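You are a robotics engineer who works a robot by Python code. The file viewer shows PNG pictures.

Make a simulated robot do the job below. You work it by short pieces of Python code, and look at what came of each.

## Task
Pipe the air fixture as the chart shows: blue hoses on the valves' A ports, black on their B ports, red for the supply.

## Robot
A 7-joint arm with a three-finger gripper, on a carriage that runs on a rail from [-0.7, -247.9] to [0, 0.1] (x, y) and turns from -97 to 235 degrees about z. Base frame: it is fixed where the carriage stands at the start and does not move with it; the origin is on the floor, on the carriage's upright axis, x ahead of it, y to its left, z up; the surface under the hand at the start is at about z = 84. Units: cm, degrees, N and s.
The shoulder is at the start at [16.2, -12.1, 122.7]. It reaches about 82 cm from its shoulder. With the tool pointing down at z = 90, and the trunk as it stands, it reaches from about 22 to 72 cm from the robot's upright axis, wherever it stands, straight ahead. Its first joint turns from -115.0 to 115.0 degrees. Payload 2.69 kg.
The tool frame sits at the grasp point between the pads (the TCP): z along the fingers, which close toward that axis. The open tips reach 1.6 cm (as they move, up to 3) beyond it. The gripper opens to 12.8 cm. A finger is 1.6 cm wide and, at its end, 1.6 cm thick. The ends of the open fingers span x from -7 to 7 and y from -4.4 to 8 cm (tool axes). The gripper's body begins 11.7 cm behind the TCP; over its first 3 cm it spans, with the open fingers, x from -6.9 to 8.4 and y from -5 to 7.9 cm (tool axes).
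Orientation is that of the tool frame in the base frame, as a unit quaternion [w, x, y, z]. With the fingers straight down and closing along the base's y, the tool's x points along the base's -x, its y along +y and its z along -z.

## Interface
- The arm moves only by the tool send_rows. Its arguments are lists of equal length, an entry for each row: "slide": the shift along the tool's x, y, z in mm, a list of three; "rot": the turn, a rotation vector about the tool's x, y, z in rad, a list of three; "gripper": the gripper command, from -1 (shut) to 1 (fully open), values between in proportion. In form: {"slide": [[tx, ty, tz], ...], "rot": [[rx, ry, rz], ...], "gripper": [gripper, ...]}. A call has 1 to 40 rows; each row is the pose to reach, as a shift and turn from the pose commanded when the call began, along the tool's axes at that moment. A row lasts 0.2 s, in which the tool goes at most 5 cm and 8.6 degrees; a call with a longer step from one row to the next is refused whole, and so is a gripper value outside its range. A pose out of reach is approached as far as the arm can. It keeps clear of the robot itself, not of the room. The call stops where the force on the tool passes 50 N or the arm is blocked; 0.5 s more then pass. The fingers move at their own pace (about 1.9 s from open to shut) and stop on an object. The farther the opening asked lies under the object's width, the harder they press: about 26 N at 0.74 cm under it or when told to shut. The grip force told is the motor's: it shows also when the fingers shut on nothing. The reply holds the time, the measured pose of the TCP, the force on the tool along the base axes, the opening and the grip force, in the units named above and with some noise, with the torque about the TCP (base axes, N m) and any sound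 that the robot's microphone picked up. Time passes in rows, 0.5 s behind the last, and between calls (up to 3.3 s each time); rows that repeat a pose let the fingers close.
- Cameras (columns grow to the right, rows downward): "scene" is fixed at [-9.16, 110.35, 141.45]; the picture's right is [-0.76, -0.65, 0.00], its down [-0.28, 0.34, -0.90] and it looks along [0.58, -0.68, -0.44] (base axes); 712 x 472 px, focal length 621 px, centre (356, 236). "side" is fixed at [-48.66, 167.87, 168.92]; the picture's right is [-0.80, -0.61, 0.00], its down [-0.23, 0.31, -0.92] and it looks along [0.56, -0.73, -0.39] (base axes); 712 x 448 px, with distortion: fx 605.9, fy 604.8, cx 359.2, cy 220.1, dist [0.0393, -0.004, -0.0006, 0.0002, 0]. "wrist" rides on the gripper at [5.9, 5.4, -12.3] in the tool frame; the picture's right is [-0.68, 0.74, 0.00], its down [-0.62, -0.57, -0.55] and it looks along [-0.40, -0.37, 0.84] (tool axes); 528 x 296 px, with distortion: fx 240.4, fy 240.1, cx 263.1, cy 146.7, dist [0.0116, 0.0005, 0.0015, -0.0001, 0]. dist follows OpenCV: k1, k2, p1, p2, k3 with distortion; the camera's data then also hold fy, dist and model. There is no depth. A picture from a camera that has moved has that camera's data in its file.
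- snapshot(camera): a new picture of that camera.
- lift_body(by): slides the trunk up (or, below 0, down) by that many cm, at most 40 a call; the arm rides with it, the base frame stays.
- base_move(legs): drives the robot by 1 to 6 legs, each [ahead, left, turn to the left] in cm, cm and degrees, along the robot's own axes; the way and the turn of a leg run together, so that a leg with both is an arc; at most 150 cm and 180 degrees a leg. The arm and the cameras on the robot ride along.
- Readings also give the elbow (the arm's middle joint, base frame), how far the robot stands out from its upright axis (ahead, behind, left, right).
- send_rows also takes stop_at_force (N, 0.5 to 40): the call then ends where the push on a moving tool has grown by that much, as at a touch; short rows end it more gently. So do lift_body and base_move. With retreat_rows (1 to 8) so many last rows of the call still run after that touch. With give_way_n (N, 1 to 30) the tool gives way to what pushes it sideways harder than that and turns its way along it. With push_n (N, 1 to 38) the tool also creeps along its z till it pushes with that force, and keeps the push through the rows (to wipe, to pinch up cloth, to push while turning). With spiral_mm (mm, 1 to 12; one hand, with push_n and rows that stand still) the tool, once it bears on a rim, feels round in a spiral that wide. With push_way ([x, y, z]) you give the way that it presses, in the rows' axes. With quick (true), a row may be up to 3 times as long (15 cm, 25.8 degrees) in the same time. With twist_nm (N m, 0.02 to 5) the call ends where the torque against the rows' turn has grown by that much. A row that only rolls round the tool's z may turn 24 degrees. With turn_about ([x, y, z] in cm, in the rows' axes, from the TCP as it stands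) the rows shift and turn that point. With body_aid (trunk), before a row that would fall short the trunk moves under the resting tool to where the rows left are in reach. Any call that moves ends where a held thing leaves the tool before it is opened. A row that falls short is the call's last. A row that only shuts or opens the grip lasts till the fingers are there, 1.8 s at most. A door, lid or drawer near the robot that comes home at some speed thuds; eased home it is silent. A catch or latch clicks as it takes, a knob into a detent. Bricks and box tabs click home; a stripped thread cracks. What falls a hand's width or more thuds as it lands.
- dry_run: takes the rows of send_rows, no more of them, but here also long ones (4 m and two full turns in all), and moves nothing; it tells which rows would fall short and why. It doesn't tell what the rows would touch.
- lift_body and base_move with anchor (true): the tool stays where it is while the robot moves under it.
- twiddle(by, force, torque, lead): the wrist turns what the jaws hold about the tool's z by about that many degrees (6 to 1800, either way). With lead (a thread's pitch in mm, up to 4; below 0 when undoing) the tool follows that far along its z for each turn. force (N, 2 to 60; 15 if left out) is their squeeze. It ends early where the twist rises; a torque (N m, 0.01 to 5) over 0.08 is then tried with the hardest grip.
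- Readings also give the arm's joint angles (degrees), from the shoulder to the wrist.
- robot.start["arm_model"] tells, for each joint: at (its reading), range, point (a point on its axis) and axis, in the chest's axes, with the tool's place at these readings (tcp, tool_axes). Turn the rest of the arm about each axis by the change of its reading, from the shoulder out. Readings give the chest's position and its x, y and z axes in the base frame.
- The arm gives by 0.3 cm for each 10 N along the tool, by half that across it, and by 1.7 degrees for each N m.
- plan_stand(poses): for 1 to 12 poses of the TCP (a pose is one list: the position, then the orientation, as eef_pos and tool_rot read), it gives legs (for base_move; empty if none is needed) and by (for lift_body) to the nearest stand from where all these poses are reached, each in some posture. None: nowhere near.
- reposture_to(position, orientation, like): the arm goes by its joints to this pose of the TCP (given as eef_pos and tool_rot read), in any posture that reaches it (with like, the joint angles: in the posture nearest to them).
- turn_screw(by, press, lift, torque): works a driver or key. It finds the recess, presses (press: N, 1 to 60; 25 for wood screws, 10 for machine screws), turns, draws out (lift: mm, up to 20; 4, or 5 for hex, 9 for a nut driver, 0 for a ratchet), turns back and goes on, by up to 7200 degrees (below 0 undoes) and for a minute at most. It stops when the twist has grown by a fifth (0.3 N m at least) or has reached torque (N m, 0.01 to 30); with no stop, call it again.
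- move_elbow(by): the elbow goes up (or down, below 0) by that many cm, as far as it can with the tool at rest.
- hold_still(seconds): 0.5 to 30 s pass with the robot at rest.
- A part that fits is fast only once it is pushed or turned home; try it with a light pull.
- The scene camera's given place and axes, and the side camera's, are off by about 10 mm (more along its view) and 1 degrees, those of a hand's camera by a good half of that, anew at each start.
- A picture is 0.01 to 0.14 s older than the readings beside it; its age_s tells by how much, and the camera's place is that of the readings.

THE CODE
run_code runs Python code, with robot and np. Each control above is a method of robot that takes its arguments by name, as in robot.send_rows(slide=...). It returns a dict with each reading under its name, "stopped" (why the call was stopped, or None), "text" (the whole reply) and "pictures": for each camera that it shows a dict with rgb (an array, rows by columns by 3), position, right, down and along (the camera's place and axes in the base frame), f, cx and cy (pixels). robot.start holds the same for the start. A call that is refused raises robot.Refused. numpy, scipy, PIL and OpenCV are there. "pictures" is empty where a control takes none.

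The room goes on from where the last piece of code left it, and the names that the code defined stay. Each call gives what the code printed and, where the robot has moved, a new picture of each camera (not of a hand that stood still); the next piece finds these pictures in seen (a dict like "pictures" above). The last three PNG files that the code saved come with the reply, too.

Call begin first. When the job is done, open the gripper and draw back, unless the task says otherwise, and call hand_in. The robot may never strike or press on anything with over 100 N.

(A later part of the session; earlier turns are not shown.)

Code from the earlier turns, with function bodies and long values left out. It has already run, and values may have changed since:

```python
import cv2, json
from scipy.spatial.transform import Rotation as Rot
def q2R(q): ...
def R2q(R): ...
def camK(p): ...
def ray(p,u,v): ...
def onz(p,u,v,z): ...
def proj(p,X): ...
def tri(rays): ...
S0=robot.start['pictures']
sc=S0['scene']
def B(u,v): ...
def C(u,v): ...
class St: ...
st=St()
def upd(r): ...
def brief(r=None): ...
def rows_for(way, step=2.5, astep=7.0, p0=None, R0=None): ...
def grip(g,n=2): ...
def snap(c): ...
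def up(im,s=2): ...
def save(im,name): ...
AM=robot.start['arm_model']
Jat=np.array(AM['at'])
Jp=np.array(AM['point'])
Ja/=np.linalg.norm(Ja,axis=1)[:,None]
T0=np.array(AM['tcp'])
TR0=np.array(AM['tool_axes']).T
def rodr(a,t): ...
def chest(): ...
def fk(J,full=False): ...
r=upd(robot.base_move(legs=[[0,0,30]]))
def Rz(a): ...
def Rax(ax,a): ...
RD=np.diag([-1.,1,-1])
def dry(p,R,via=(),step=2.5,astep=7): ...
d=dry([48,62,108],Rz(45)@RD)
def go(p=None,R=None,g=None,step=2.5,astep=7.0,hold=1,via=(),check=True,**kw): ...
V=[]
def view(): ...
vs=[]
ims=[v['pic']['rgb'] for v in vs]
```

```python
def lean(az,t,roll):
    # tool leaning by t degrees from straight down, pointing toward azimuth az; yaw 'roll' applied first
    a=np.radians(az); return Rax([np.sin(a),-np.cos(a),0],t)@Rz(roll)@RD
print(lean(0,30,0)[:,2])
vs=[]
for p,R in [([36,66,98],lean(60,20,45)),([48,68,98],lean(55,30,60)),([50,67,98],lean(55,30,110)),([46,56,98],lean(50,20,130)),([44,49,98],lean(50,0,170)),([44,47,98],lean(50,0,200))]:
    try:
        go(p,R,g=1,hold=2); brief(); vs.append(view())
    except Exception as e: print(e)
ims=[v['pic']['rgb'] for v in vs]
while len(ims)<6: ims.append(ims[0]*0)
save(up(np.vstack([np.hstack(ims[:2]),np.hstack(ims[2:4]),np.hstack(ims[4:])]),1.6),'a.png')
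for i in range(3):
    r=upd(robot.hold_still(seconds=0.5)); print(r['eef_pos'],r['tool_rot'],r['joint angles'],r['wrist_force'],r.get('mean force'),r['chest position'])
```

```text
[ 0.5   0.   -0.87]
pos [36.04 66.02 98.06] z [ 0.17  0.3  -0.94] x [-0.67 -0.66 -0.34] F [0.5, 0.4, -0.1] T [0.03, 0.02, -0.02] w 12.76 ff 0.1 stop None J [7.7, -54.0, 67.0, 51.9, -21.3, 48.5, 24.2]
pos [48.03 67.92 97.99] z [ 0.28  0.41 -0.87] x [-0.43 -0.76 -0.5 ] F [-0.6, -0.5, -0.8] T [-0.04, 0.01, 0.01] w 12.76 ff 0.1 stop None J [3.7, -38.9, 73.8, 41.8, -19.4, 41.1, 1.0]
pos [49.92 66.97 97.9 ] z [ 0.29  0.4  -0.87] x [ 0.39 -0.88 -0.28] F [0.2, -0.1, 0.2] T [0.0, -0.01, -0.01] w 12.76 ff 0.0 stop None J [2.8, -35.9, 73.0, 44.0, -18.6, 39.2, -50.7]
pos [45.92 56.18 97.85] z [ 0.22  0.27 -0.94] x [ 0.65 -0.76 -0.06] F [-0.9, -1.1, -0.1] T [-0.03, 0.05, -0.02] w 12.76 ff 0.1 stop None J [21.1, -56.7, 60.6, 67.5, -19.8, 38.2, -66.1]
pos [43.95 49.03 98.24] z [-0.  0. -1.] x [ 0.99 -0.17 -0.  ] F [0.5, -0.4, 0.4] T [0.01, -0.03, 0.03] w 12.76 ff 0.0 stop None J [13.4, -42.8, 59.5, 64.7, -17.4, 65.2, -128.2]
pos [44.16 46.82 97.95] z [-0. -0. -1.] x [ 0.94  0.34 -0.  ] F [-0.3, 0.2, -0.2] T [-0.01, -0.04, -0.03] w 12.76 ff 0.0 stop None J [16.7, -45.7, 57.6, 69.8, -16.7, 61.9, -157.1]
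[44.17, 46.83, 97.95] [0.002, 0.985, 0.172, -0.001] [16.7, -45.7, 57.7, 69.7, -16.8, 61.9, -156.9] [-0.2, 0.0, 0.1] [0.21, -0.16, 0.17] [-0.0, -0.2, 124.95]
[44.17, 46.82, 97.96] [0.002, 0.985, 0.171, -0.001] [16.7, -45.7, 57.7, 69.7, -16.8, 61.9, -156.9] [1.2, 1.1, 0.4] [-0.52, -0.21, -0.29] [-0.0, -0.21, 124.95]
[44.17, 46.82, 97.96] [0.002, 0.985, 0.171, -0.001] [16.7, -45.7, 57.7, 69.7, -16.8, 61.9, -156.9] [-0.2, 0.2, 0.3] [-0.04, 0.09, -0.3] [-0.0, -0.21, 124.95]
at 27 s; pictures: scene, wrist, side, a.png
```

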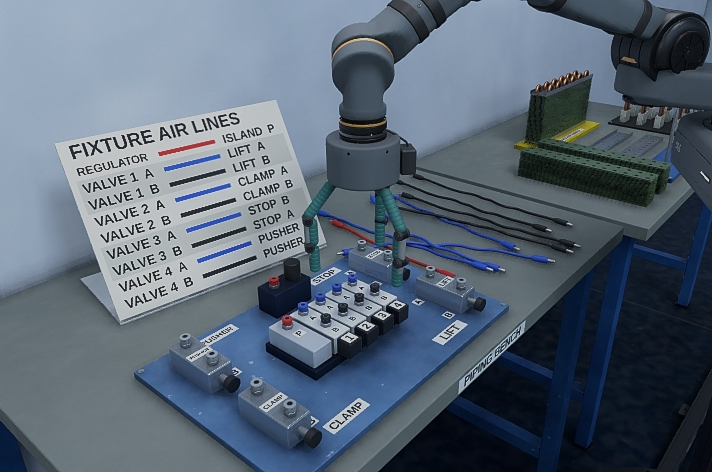

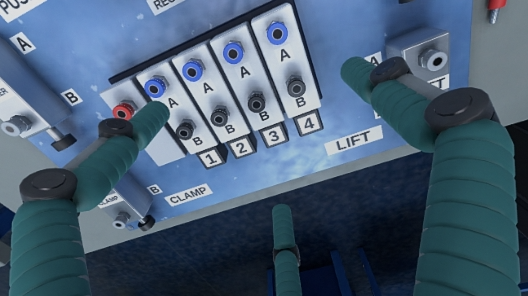

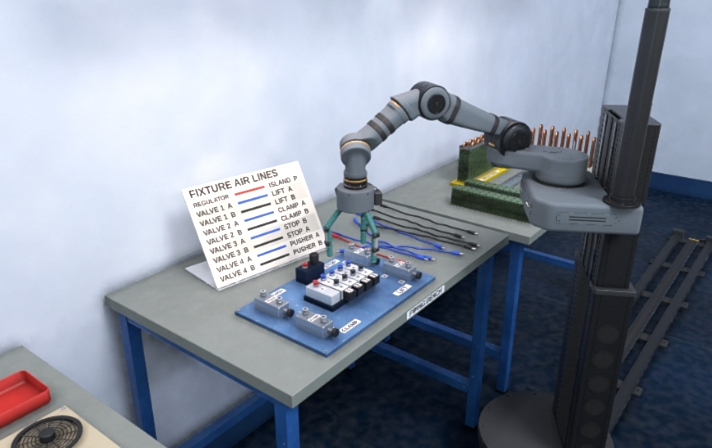

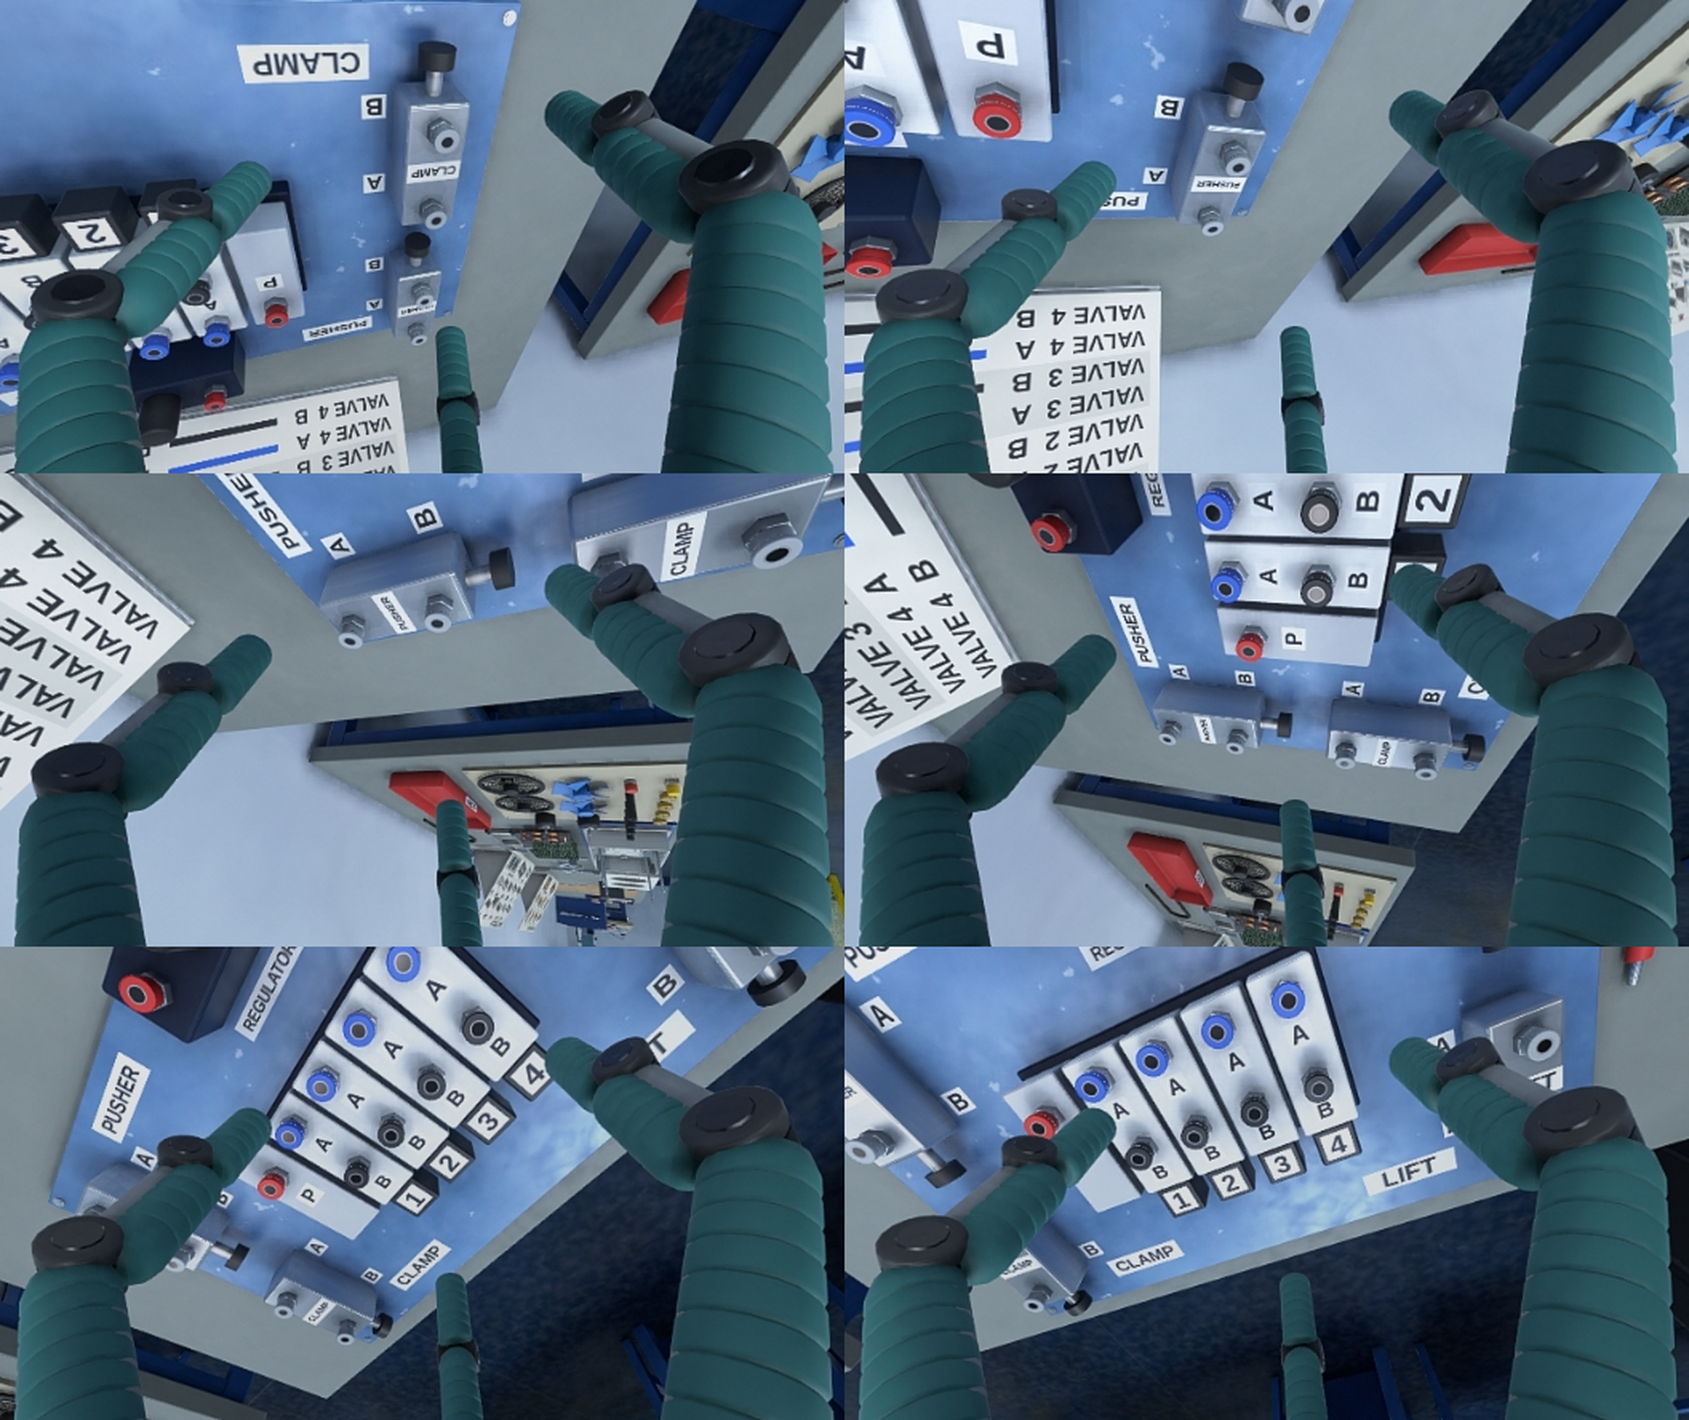

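```python
vs=[]
for p,R in [([41,32,97],lean(40,0,190)),([53,33,97],lean(40,0,150)),([52,32,97],lean(40,10,90)),([40,31,97],lean(40,0,40)),([38,20,94],lean(0,0,0)),([36,4,100],lean(0,0,0))]:
    try:
        go(p,R,g=1,hold=3); brief(); vs.append(view())
    except Exception as e: print(e)
ims=[v['pic']['rgb'] for v in vs]
while len(ims)<6: ims.append(ims[0]*0)
save(up(np.vstack([np.hstack(ims[:2]),np.hstack(ims[2:4]),np.hstack(ims[4:])]),1.6),'a.png')
```

```text
pos [40.9  32.04 97.06] z [ 0.01  0.   -1.  ] x [0.98 0.18 0.01] F [1.0, -0.3, 0.3] T [0.02, 0.0, -0.01] w 12.76 ff 0.1 stop None J [43.1, -70.6, 45.0, 102.2, -10.3, 37.9, -141.4]
pos [53.04 33.   96.89] z [-0.01  0.   -1.  ] x [ 0.87 -0.5  -0.01] F [-0.4, -0.5, -1.0] T [-0.02, -0.02, 0.01] w 12.76 ff 0.0 stop None J [33.9, -47.2, 55.1, 78.6, -13.9, 54.4, -121.0]
pos [51.92 32.14 97.04] z [ 0.14  0.1  -0.99] x [ 0.   -0.99 -0.1 ] F [-0.5, -0.7, -0.6] T [-0.02, 0.02, 0.0] w 12.76 ff 0.0 stop None J [44.0, -60.5, 49.4, 94.1, -11.1, 31.1, -47.9]
pos [40.07 30.78 96.99] z [ 0.    0.01 -1.  ] x [-0.76 -0.65 -0.01] F [-0.3, -0.3, 0.5] T [-0.01, 0.01, 0.02] w 12.76 ff 0.1 stop None J [42.7, -70.0, 43.4, 107.6, -8.3, 33.1, 8.8]
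pos [37.92 19.97 93.82] z [-0.  0. -1.] x [-1. -0. -0.] F [-0.5, -0.2, 0.0] T [0.0, 0.0, 0.03] w 12.76 ff 0.1 stop None J [58.9, -80.7, 43.3, 123.5, -3.6, 15.2, 48.2]
pos [ 36.07   3.99 100.15] z [-0. -0. -1.] x [-1.    0.01  0.  ] F [0.6, -0.1, 0.1] T [0.01, -0.02, -0.02] w 12.76 ff 0.0 stop None J [81.2, -83.1, 23.5, 139.4, -4.9, 20.1, 27.4]
at 41 s; pictures: scene, wrist, side, a.png
```

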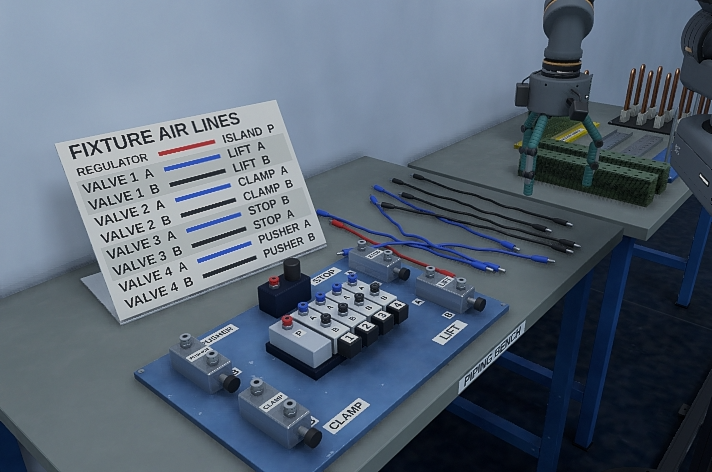

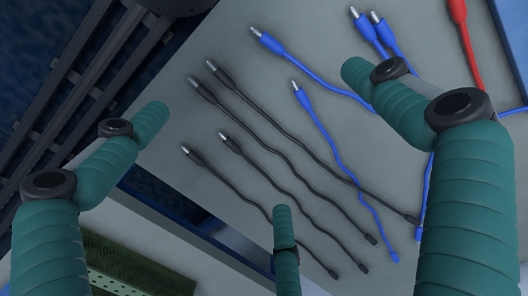

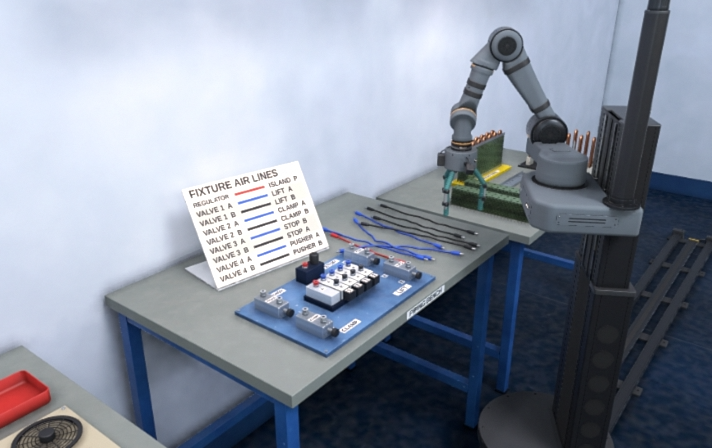

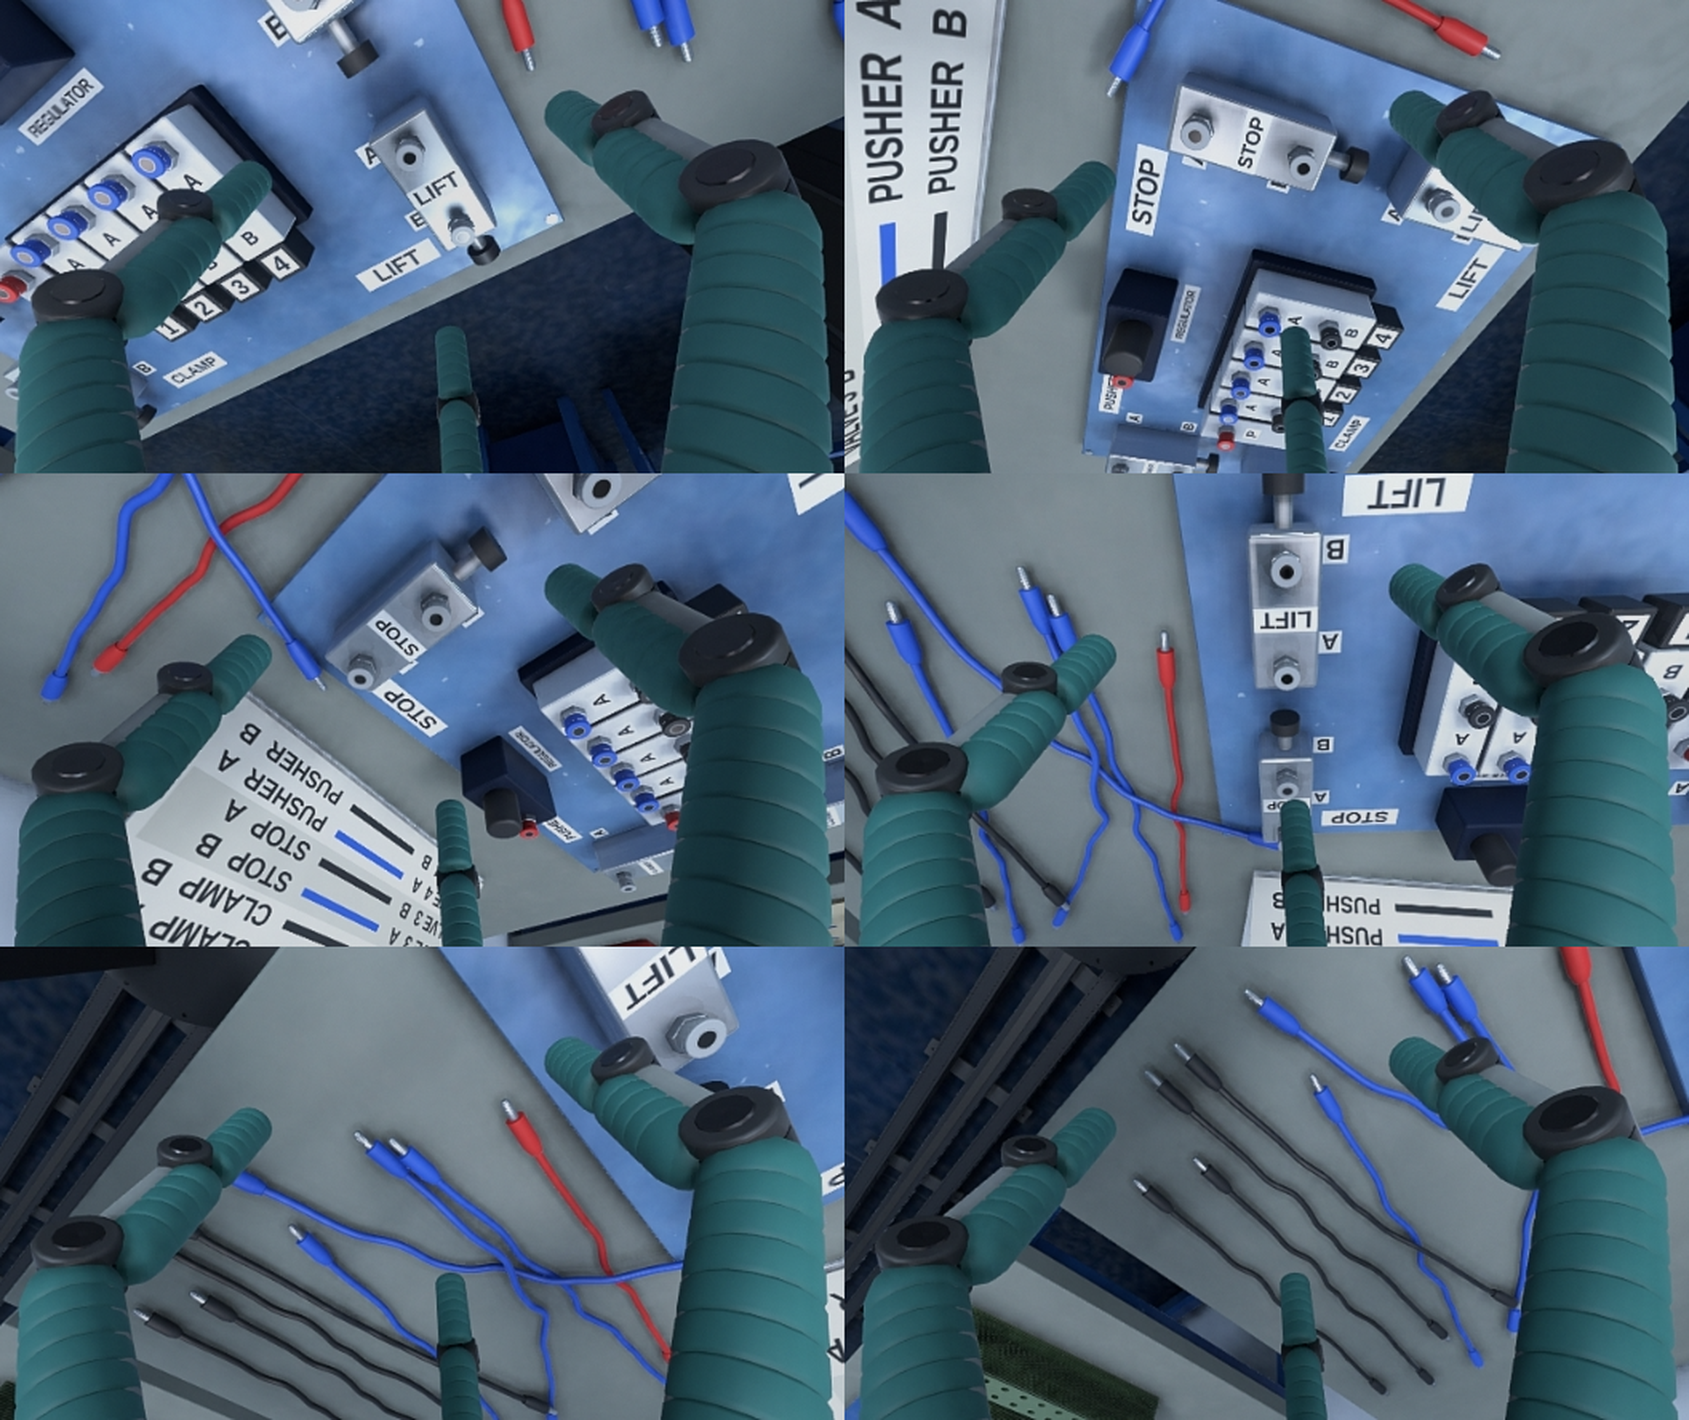

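```python
from scipy.optimize import least_squares
from scipy.ndimage import map_coordinates, gaussian_filter
w0=S0['wrist']; R_s=q2R(robot.start['tool_rot'])
# nominal camera in the tool frame, as the mean over views
cp=np.mean([v['R'].T@(v['pic']['position']-v['p']) for v in V],0)
cR=Rot.from_matrix([v['R'].T@np.array([v['pic']['right'],v['pic']['down'],v['pic']['along']]).T for v in V]).mean().as_matrix()
print(cp,cR,np.std([v['R'].T@(v['pic']['position']-v['p']) for v in V],0))
def toolpose(pic):
    Rc=np.array([pic['right'],pic['down'],pic['along']]).T
    R=Rot.from_matrix(Rc@cR.T).as_matrix(); return pic['position']-R@cp,R
CAL=np.zeros(6)
def fix(pic,cal=None):
    cal=CAL if cal is None else cal
    Rc=np.array([pic['right'],pic['down'],pic['along']]).T
    Rn=Rc@Rot.from_rotvec(cal[3:]).as_matrix()
    q=dict(pic); q['position']=pic['position']+Rc@cal[:3]; q['right'],q['down'],q['along']=Rn.T
    return q
man={0:dict(LA=(478,82),SB=(472,211),SA=(470,277),A4=(636,201),B2=(770,139),B1=(826,142),REG=(717,306),UB=(934,295)),
1:dict(LA=(1194,115),B4=(1396,177),B3=(1459,180),B2=(1522,182),B1=(1585,184),A4=(1394,245),A3=(1452,246),A2=(1510,247),A1=(1568,248),P=(1632,242),REG=(1509,351),SA=(1239,322),CA=(1855,151)),
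2:dict(B4=(240,592),B3=(310,638),B2=(370,680),B1=(423,719),A4=(207,665),A3=(272,705),A2=(330,741),A1=(382,774),P=(441,797),REG=(286,842),CA=(624,813),UB=(540,887)),
3:dict(B4=(1316,812),B3=(1360,787),B2=(1408,761),B1=(1459,732),A4=(1358,856),A3=(1400,834),A2=(1446,812),A1=(1495,787),P=(1546,748),REG=(1521,884),SB=(1262,922),SA=(1309,960),UB=(1748,681))}
obs=[]
for i,d in man.items():
    for n,(u,v) in d.items(): obs.append((i,n,np.array([(u+.5)/1.8-.5-528*(i%2),(v+.5)/1.8-.5-296*(i//2)])))
man2={4:dict(CB=(447,141),CA=(434,220),UB=(423,302),UA=(419,337),P=(277,316),A1=(216,335),REG=(214,401)),5:dict(P=(997,121),A1=(870,130),UB=(1238,166),UA=(1212,228),CA=(1303,13)),
6:dict(UA=(351,639),UB=(438,622),CB=(778,551)),7:dict(A2=(1213,511),A1=(1225,589),P=(1249,651),REG=(1047,535),CB=(1425,772),CA=(1345,759)),8:dict(REG=(137,994),A3=(358,1030),B4=(479,1029),P=(270,1188)),9:dict(A4=(1289,1001),A3=(1217,1033),LA=(1543,1046),UB=(858,1152)),
10:dict(LA=(409,158),A4=(150,162),A3=(104,197)),11:dict(SA=(1194,136),SB=(1303,169),LA=(1443,211)),12:dict(SA=(360,679),SB=(435,616),LA=(602,488)),13:dict(LB=(1287,572),LA=(1286,679),SB=(1287,789)),14:dict(LA=(706,1040))}
for i,d in man2.items():
    k=(i-4)%6
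    for n,(u,v) in d.items(): obs.append((i,n,np.array([(u+.5)/1.6-.5-528*(k%2),(v+.5)/1.6-.5-296*(k//2)])))
obs.append((10,'LB',np.array([(460+.5)/1.6-.5,(235+.5)/1.6-.5])))
names=sorted({o[1] for o in obs})
def BA(obs,X0=None):
    x0=np.r_[CAL,np.concatenate([X0[n] if X0 else tri([ray(V[i]['pic'],*uv) for i,m,uv in obs if m==n])[0] for n in names])]
    def f(x):
        P={i:fix(V[i]['pic'],x[:6]) for i in {o[0] for o in obs}}
        X=dict(zip(names,x[6:].reshape(-1,3)))
        return np.concatenate([proj(P[i],X[n])[0]-uv for i,n,uv in obs])
    s=least_squares(f,x0,loss='soft_l1',f_scale=0.5)
    return s.x[:6],dict(zip(names,s.x[6:].reshape(-1,3))),s.fun.reshape(-1,2)
CAL,PORT,res=BA(obs)
print(CAL[:3],np.degrees(CAL[3:]),np.sqrt((res**2).mean()),np.abs(res).max())
for n in names: print(n,PORT[n])
```

```text
[  5.89   5.44 -12.35] [[-0.68 -0.62 -0.4 ]
 [ 0.74 -0.57 -0.37]
 [-0.   -0.55  0.84]] [0.06 0.11 0.09]
[-0.08 -0.43 -0.87] [ 0.07  0.31 -0.21] 3.314509679634456 34.06561705470281
A1 [49.47 54.76 90.92]
A2 [49.45 50.98 90.85]
A3 [49.33 47.27 90.9 ]
A4 [49.35 43.5  90.86]
B1 [44.74 54.67 90.91]
B2 [44.69 50.97 90.95]
B3 [44.74 47.21 90.76]
B4 [44.67 43.59 90.97]
CA [42.21 69.97 90.21]
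CB [36.32 69.86 90.19]
LA [42.16 32.08 90.14]
LB [36.13 32.16 90.07]
P [48.54 58.66 91.02]
REG [58.29 52.25 91.07]
SA [57.15 32.04 90.29]
SB [51.15 32.1  90.04]
UA [57.22 70.01 90.14]
UB [51.28 70.07 90.12]
at 41 s; pictures: none, as the robot has not moved
```

```python
for i in range(15):
    print(i,V[i]['pic']['age_s'],V[i]['R'].T@(V[i]['pic']['position']-V[i]['p'])-cp,[(n,np.round(r,1).tolist()) for (j,n,uv),r in zip(obs,res) if j==i])
```

```text
0 0.045 [-0.04  0.15  0.15] [('LA', [-0.4, -0.2]), ('SB', [-0.2, 0.7]), ('SA', [-1.2, 2.1]), ('A4', [-0.4, -0.2]), ('B2', [-0.2, 0.2]), ('B1', [0.1, 0.1]), ('REG', [-0.7, 0.2]), ('UB', [26.3, -34.1])]
1 0.018 [-0.05  0.13 -0.2 ] [('LA', [-0.4, 0.5]), ('B4', [1.1, -1.6]), ('B3', [0.2, -1.8]), ('B2', [0.6, -1.0]), ('B1', [-0.1, -0.2]), ('A4', [0.8, -1.6]), ('A3', [1.0, -0.8]), ('A2', [0.1, 0.7]), ('A1', [-0.1, 2.0]), ('P', [-0.0, 0.3]), ('REG', [-0.1, -0.6]), ('SA', [0.8, -0.0]), ('CA', [-0.4, -0.5])]
2 0.024 [-0.01  0.2  -0.05] [('B4', [-0.4, 0.0]), ('B3', [-1.6, 0.2]), ('B2', [-1.0, 0.7]), ('B1', [-0.2, 0.2]), ('A4', [-0.6, -0.4]), ('A3', [-0.2, -0.2]), ('A2', [-0.5, 0.2]), ('A1', [0.0, 0.6]), ('P', [-0.4, 0.2]), ('REG', [-0.5, 0.6]), ('CA', [0.9, 0.6]), ('UB', [-0.8, 0.5])]
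3 0.033 [-0.01  0.06  0.01] [('B4', [0.3, 0.2]), ('B3', [0.2, -0.1]), ('B2', [-0.3, -0.2]), ('B1', [0.0, -0.1]), ('A4', [-0.1, 0.1]), ('A3', [0.3, 0.1]), ('A2', [0.4, -0.1]), ('A1', [1.0, 0.1]), ('P', [0.4, 0.0]), ('REG', [0.1, 1.2]), ('SB', [1.0, -1.5]), ('SA', [0.5, -0.1]), ('UB', [-1.2, 0.3])]
4 0.023 [-0.08 -0.09 -0.14] [('CB', [-2.6, -0.4]), ('CA', [0.2, -1.6]), ('UB', [0.6, -2.7]), ('UA', [-0.6, -0.3]), ('P', [-0.5, -0.4]), ('A1', [1.7, -0.6]), ('REG', [0.4, 0.2])]
5 0.045 [-0.03  0.01  0.12] [('P', [0.2, 0.4]), ('A1', [-0.5, 0.0]), ('UB', [0.2, 1.0]), ('UA', [0.3, 0.4]), ('CA', [-1.2, 0.4])]
6 0.019 [-0.04 -0.12  0.04] [('UA', [0.0, -0.0]), ('UB', [0.1, 0.0]), ('CB', [-0.1, 0.4])]
7 0.042 [ 0.07 -0.1  -0.07] [('A2', [1.1, -0.2]), ('A1', [0.7, -0.2]), ('P', [1.1, -0.3]), ('REG', [1.4, 0.3]), ('CB', [0.1, 0.1]), ('CA', [0.2, 2.1])]
8 0.032 [ 0.09 -0.07  0.04] [('REG', [0.3, -0.2]), ('A3', [0.7, -0.4]), ('B4', [0.1, -0.1]), ('P', [0.4, 0.1])]
9 0.021 [ 0.04 -0.03  0.04] [('A4', [-0.2, 0.4]), ('A3', [-0.1, 0.7]), ('LA', [-0.8, 0.9]), ('UB', [0.2, -0.7])]
10 0.05 [0.03 0.03 0.  ] [('LA', [-1.4, -1.0]), ('A4', [-1.5, -0.7]), ('A3', [-0.9, -0.7]), ('LB', [-0.4, 0.1])]
11 0.04 [ 0.03 -0.14  0.03] [('SA', [1.3, 0.2]), ('SB', [0.8, -0.6]), ('LA', [3.1, 0.2])]
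12 0.033 [ 0.06 -0.18  0.09] [('SA', [-0.4, -0.1]), ('SB', [0.8, 0.7]), ('LA', [-0.4, -0.2])]
13 0.041 [-0.12  0.    0.07] [('LB', [-0.3, -0.1]), ('LA', [-0.2, 0.1]), ('SB', [-0.4, 0.2])]
14 0.048 [-0.05 -0.01 -0.03] [('LA', [0.1, -0.2])]
at 41 s; pictures: none, as the robot has not moved
```

```python
obs=[(i,'UA' if (i==0 and n=='UB') else n,uv) for i,n,uv in obs]
def warp(pic,c,half=1.0,res=0.025,ex=(1,0,0),ey=(0,1,0),half2=None):
    a=np.arange(-half,half+1e-6,res); b=a if half2 is None else np.arange(-half2,half2+1e-6,res)
    A,Bb=np.meshgrid(a,b)
    X=np.array(c)+A.reshape(-1,1)*np.array(ex)+Bb.reshape(-1,1)*np.array(ey)
    Rc=np.array([pic['right'],pic['down'],pic['along']]); Xc=(X-pic['position'])@Rc.T
    K,d=camK(pic); zz=np.maximum(Xc[:,2],1e-3); x=Xc[:,0]/zz;y=Xc[:,1]/zz;r2=np.minimum(x*x+y*y,4);k=1+d[0]*r2+d[1]*r2*r2
    u=K[0,0]*(x*k+2*d[2]*x*y+d[3]*(r2+2*x*x))+K[0,2]; v=K[1,1]*(y*k+d[2]*(r2+2*y*y)+2*d[3]*x*y)+K[1,2]
    return cv2.remap(pic['rgb'],u.reshape(A.shape).astype(np.float32),v.reshape(A.shape).astype(np.float32),cv2.INTER_CUBIC)
def ringfit(pic,c,rng=0.25):
    W=warp(pic,c,1.0,0.025).astype(float)
    rs=np.arange(0,0.56,0.04)/0.025; an=np.linspace(0,2*np.pi,24,endpoint=False)
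    dx=(rs[:,None]*np.cos(an)).astype(np.float32);dy=(rs[:,None]*np.sin(an)).astype(np.float32)
    Wf=W.astype(np.float32)
    def sc_(o):
        s=cv2.remap(Wf,dx+np.float32(40+o[0]),dy+np.float32(40+o[1]),cv2.INTER_LINEAR)
        return s.var(1).sum()/(s.reshape(-1,3).var(0).sum()*len(rs)+1e-6)
    n=int(rng/0.025); best=min(((sc_((a,b)),a,b) for a in range(-n,n+1,2) for b in range(-n,n+1,2)))
    from scipy.optimize import minimize
    s=minimize(sc_,best[1:],method='Nelder-Mead',options=dict(initial_simplex=np.array(best[1:])+np.array([[0,0],[1,0],[0,1.]]),xatol=0.05,fatol=1e-4))
    return np.array(c)+np.r_[s.x*0.025,0],s.fun,W
CAL,PORT,res=BA(obs,PORT)
obs2=[];tiles=[]
for i in range(len(V)):
    P=fix(V[i]['pic'])
    for n in names:
        if (PORT[n]-P['position'])@P['along']<3: continue
        uv=proj(P,PORT[n])[0]
        if not(8<uv[0]<520 and 8<uv[1]<288) or np.linalg.norm(PORT[n]-P['position'])>30: continue
        c,s,W=ringfit(P,PORT[n])
        if s<0.16:
            obs2.append((i,n,proj(P,c)[0])); t=warp(P,c).copy(); cv2.circle(t,(40,40),1,(0,255,0),-1); cv2.putText(t,'%d%s'%(i,n),(0,10),0,0.35,(255,255,0)); tiles.append(t)
print(len(obs2),{n:sum(o[1]==n for o in obs2) for n in names})
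while len(tiles)%16: tiles.append(tiles[0]*0)
save(np.vstack([np.hstack(tiles[k:k+16]) for k in range(0,len(tiles),16)]),'a.png')
CAL,PORT,res=BA(obs2,PORT)
print(CAL[:3],np.degrees(CAL[3:]),np.sqrt((res**2).mean()),np.abs(res).max())
for n in names: print(n,PORT[n])
for i in range(15): 
    rr=np.array([r for (j,n,uv),r in zip(obs2,res) if j==i]); 
    if len(rr): print(i,len(rr),rr.mean(0),rr.std(0))
```

```text
79 {'A1': 6, 'A2': 6, 'A3': 6, 'A4': 7, 'B1': 6, 'B2': 6, 'B3': 5, 'B4': 6, 'CA': 2, 'CB': 2, 'LA': 8, 'LB': 1, 'P': 6, 'REG': 3, 'SA': 2, 'SB': 3, 'UA': 2, 'UB': 2}
[ 0.13 -0.27 -0.93] [ 0.38 -0.2  -0.32] 0.517394705260245 1.7967853132206528
A1 [49.37 54.64 91.21]
A2 [49.36 50.93 91.23]
A3 [49.33 47.23 91.24]
A4 [49.34 43.51 91.23]
B1 [44.77 54.66 91.2 ]
B2 [44.76 50.95 91.21]
B3 [44.74 47.23 91.2 ]
B4 [44.74 43.55 91.18]
CA [42.02 69.81 90.74]
CB [36.34 69.98 90.36]
LA [42.14 32.06 90.31]
LB [35.02 31.99 94.84]
P [48.57 58.65 91.2 ]
REG [58.28 52.18 91.36]
SA [57.2  32.09 90.3 ]
SB [51.18 32.13 90.25]
UA [57.35 70.02 90.25]
UB [51.33 70.09 90.18]
0 1 [-0.45  0.7 ] [0. 0.]
1 9 [ 0.37 -0.11] [0.52 0.16]
2 9 [-0.36  0.15] [0.16 0.11]
3 6 [ 0.23 -0.07] [0.05 0.14]
4 2 [-0.8  -0.29] [0.14 0.09]
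5 5 [0.22 0.55] [0.07 0.24]
6 3 [ 0.09 -0.26] [0.1  0.49]
7 6 [ 0.4  -0.01] [0.13 0.1 ]
8 9 [ 0.06 -0.93] [0.12 0.11]
9 10 [-0.2  0.7] [0.26 0.27]
10 3 [-0.8  -0.75] [0.5  0.12]
11 5 [0.61 0.18] [0.61 0.18]
12 5 [ 0.02 -0.39] [0.23 0.41]
13 5 [-0.74  0.2 ] [0.55 0.19]
14 1 [ 0.11 -0.35] [0. 0.]
at 41 s; pictures: a.png
```

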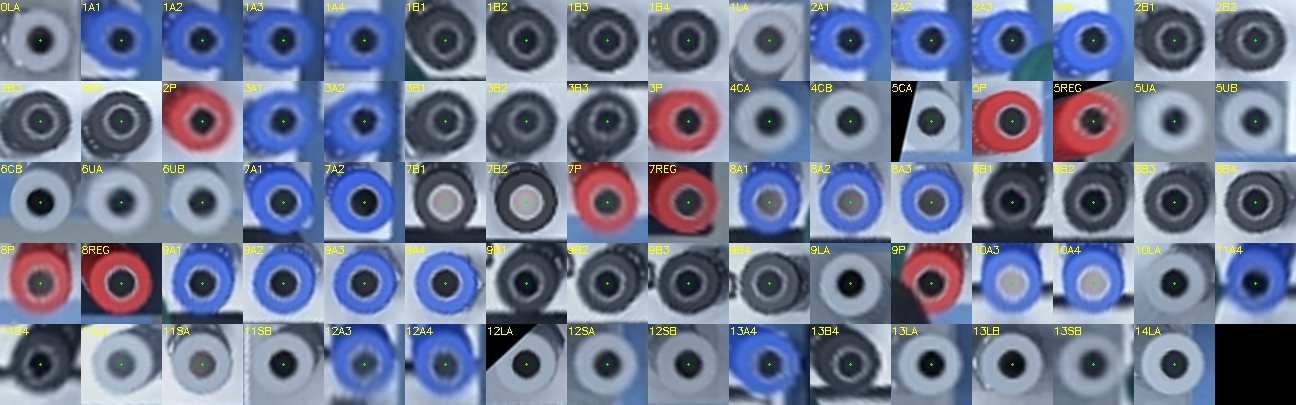

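```python
def layout(x):
    o=np.array([x[0],x[1],0]);Rr=Rz(x[2])
    L={}
    for k in range(4):
        L['A%d'%(k+1)]=(x[3],x[5]-3.7*k,x[6]);L['B%d'%(k+1)]=(x[3]-x[4],x[5]-3.7*k,x[6])
    L['P']=(x[7],x[8],x[6]);L['REG']=(x[9],x[10],x[11])
    for n,sx,sy in [('L',-1,-1),('S',1,-1),('C',-1,1),('U',1,1)]:
        L[n+'A']=(sx*x[12]+3,sy*x[13],x[14]);L[n+'B']=(sx*x[12]-3,sy*x[13],x[14])
    return {n:o+Rr@np.array(v) for n,v in L.items()}
def BA2(obs):
    ids=sorted({o[0] for o in obs})
    x0=np.r_[CAL,46.75,51.05,0,2.6,4.6,3.6,91.2,1.8,7.6,11.5,1.1,91.3,7.5,19,90.25,np.zeros(3*len(ids))]
    def f(x):
        P={}
        for k,i in enumerate(ids):
            P[i]=fix(V[i]['pic'],x[:6]); P[i]['position']=P[i]['position']+x[21+3*k:24+3*k]
        X=layout(x[6:21])
        return np.r_[np.concatenate([proj(P[i],X[n])[0]-uv for i,n,uv in obs]),x[21:]*0.15/0.05]
    s=least_squares(f,x0,loss='soft_l1',f_scale=0.4)
    cov=np.linalg.inv(s.jac.T@s.jac)*0.15**2
    return s.x,s.fun[:2*len(obs)].reshape(-1,2),np.sqrt(np.diag(cov))
x,res,sd=BA2(obs2); CAL=x[:6]; PORT=layout(x[6:21])
print(CAL[:3],np.degrees(CAL[3:]),x[6:21],np.sqrt((res**2).mean())); print(sd[:21]); print(x[21:].reshape(-1,3))
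for n in names: print(n,PORT[n])
t=[]
for i in (10,11,14,13):
    t.append(warp(fix(V[i]['pic']),(41.5,21.5,84.9),6,0.02,ex=(1,0,0),ey=(0,-1,0),half2=3))
save(np.vstack([np.hstack(t[:2]),np.hstack(t[2:])]),'a.png')
go([62,-6,100],RD,g=-1); go([84-22,-6,100],RD); brief()
```

```text
[-0.04 -0.24 -0.93] [ 0.42  0.17 -0.07] [46.68 51.04 -0.19  2.69  4.59  3.61 91.26  1.89  7.61 11.67  1.21 91.27  7.49 18.98 90.36] 0.06109862850001825
[0.03 0.06 0.07 0.   0.   0.   0.02 0.02 0.06 0.01 0.01 0.01 0.09 0.01 0.01 0.02 0.02 0.09 0.01 0.01 0.09]
[[ 0.06 -0.07  0.01]
 [ 0.05  0.04 -0.12]
 [ 0.09 -0.03  0.03]
 [ 0.03  0.02 -0.01]
 [-0.11  0.01 -0.07]
 [ 0.05  0.02  0.08]
 [-0.05  0.04 -0.01]
 [-0.04  0.    0.01]
 [ 0.04 -0.07  0.02]
 [-0.05  0.05  0.02]
 [ 0.08  0.07  0.02]
 [-0.11 -0.05  0.05]
 [-0.06 -0.04 -0.01]
 [ 0.01 -0.07 -0.01]
 [-0.04  0.05 -0.01]]
A1 [49.38 54.64 91.26]
A2 [49.37 50.94 91.26]
A3 [49.36 47.24 91.26]
A4 [49.34 43.54 91.26]
B1 [44.79 54.66 91.26]
B2 [44.77 50.96 91.26]
B3 [44.76 47.26 91.26]
B4 [44.75 43.56 91.26]
CA [42.25 70.03 90.36]
CB [36.25 70.05 90.36]
LA [42.12 32.08 90.36]
LB [36.12 32.1  90.36]
P [48.6  58.64 91.26]
REG [58.35 52.21 91.27]
SA [57.11 32.03 90.36]
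SB [51.11 32.05 90.36]
UA [57.23 69.98 90.36]
UB [51.23 70.   90.36]
pos [62.12 -5.99 99.96] z [ 0.  0. -1.] x [-1.  0.  0.] F [1.3, -0.6, -0.2] T [-0.01, 0.04, 0.02] w 0.26 ff 25.7 stop None J [68.5, -38.9, 50.4, 79.1, -15.7, 59.1, -15.0]
at 44 s; pictures: scene, wrist, side, a.png
```

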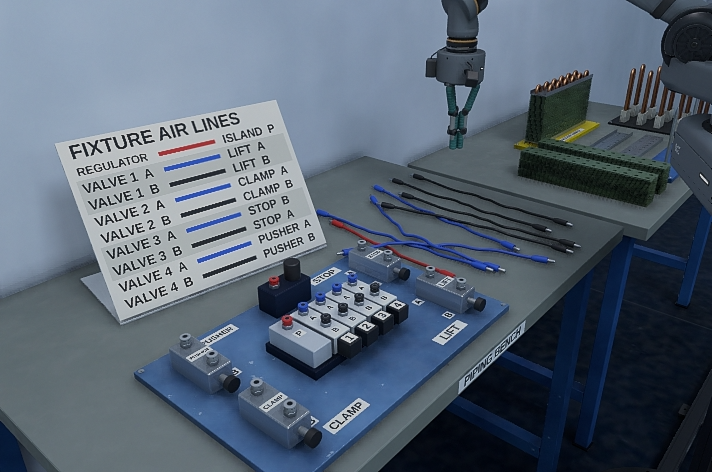

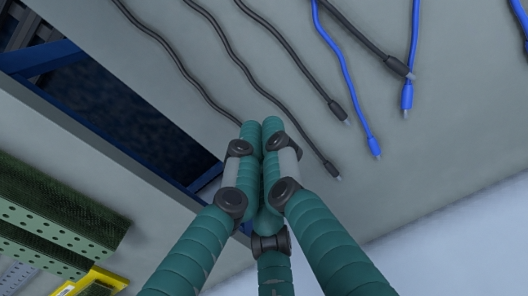

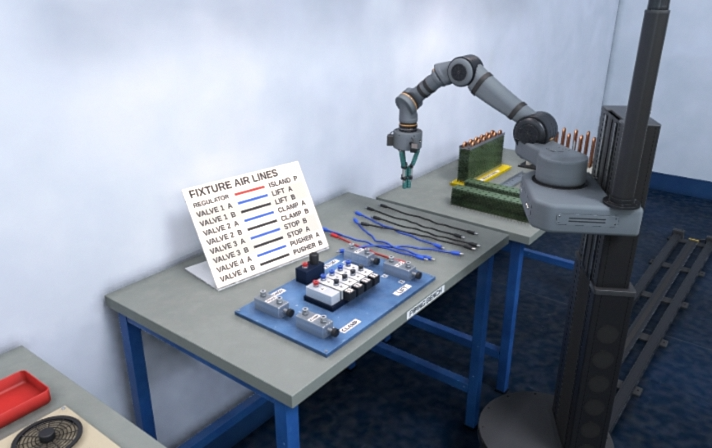

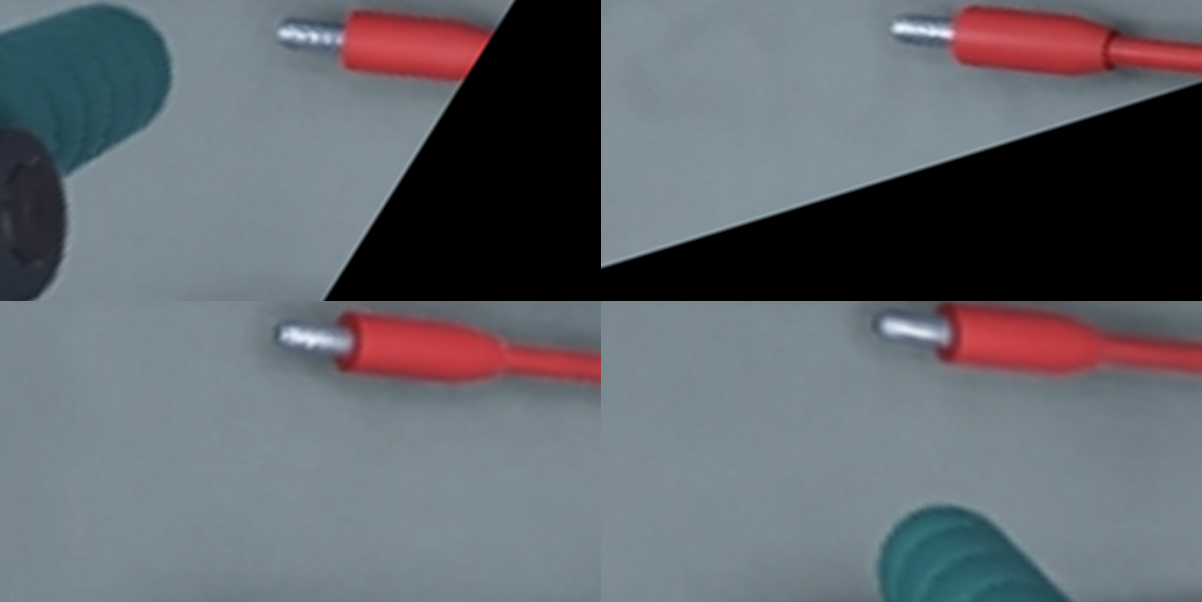

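```python
scobs={'P':B(668,348),'REG':B(617,192),'A1':B(732,295),'A4':B(930,182),'B1':B(822,340),'B4':B(1018,218),'UA':B(260,422),'UB':B(368,494),'CA':B(546,606),'CB':B(680,692),'SA':B(966,46),'SB':B(1072,88),'LA':B(1241,152),'LB':B(1366,198)}
def fitcam(pic,ob,prior=1.0):
    f=lambda x:np.r_[np.concatenate([proj(fix(pic,x),X)[0]-uv for X,uv in ob]),x[:3]*0.1*prior,x[3:]*5*prior]
    s=least_squares(f,np.zeros(6)); return s.x,s.fun[:-6]
CS,rr=fitcam(sc,[(PORT[n],np.array(uv)) for n,uv in scobs.items()])
ob=[]
for n in names:
    c,s,W=ringfit(fix(sc,CS),PORT[n],0.15); ob.append((PORT[n],proj(fix(sc,CS),c)[0]))
print(CS,np.abs(rr).max())
def ortho(pic,x0,x1,y0,y1,z=84.9,res=0.08,grid=5):
    # up = +x, left = +y
    W=warp(pic,((x0+x1)/2,(y0+y1)/2,z),(y1-y0)/2,res,ex=(0,-1,0),ey=(-1,0,0),half2=(x1-x0)/2).copy()
    if grid:
        for y in np.arange(np.ceil(y0/grid)*grid,y1+.01,grid):
            u=int(round((y1-y)/res)); cv2.putText(W,'%g'%y,(u-8,12),0,0.4,(255,255,0))
            for x in np.arange(np.ceil(x0/grid)*grid,x1+.01,grid):
                v=int(round((x1-x)/res)); cv2.drawMarker(W,(u,v),(255,255,0),cv2.MARKER_CROSS,5,1)
        for x in np.arange(np.ceil(x0/grid)*grid,x1+.01,grid):
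            cv2.putText(W,'%g'%x,(0,int((x1-x)/res)+4),0,0.4,(255,255,0))
    return W
save(ortho(fix(sc,CS),15,100,-25,100),'a.png')
save(np.hstack([ortho(fix(V[i]['pic']),20,90,-22,35) for i in (0,15)]),'b.png')
```

```text
[-0.18 -0.73  2.63 -0.01 -0.01  0.  ] 0.7136246408790612
at 44 s; pictures: a.png, b.png
```

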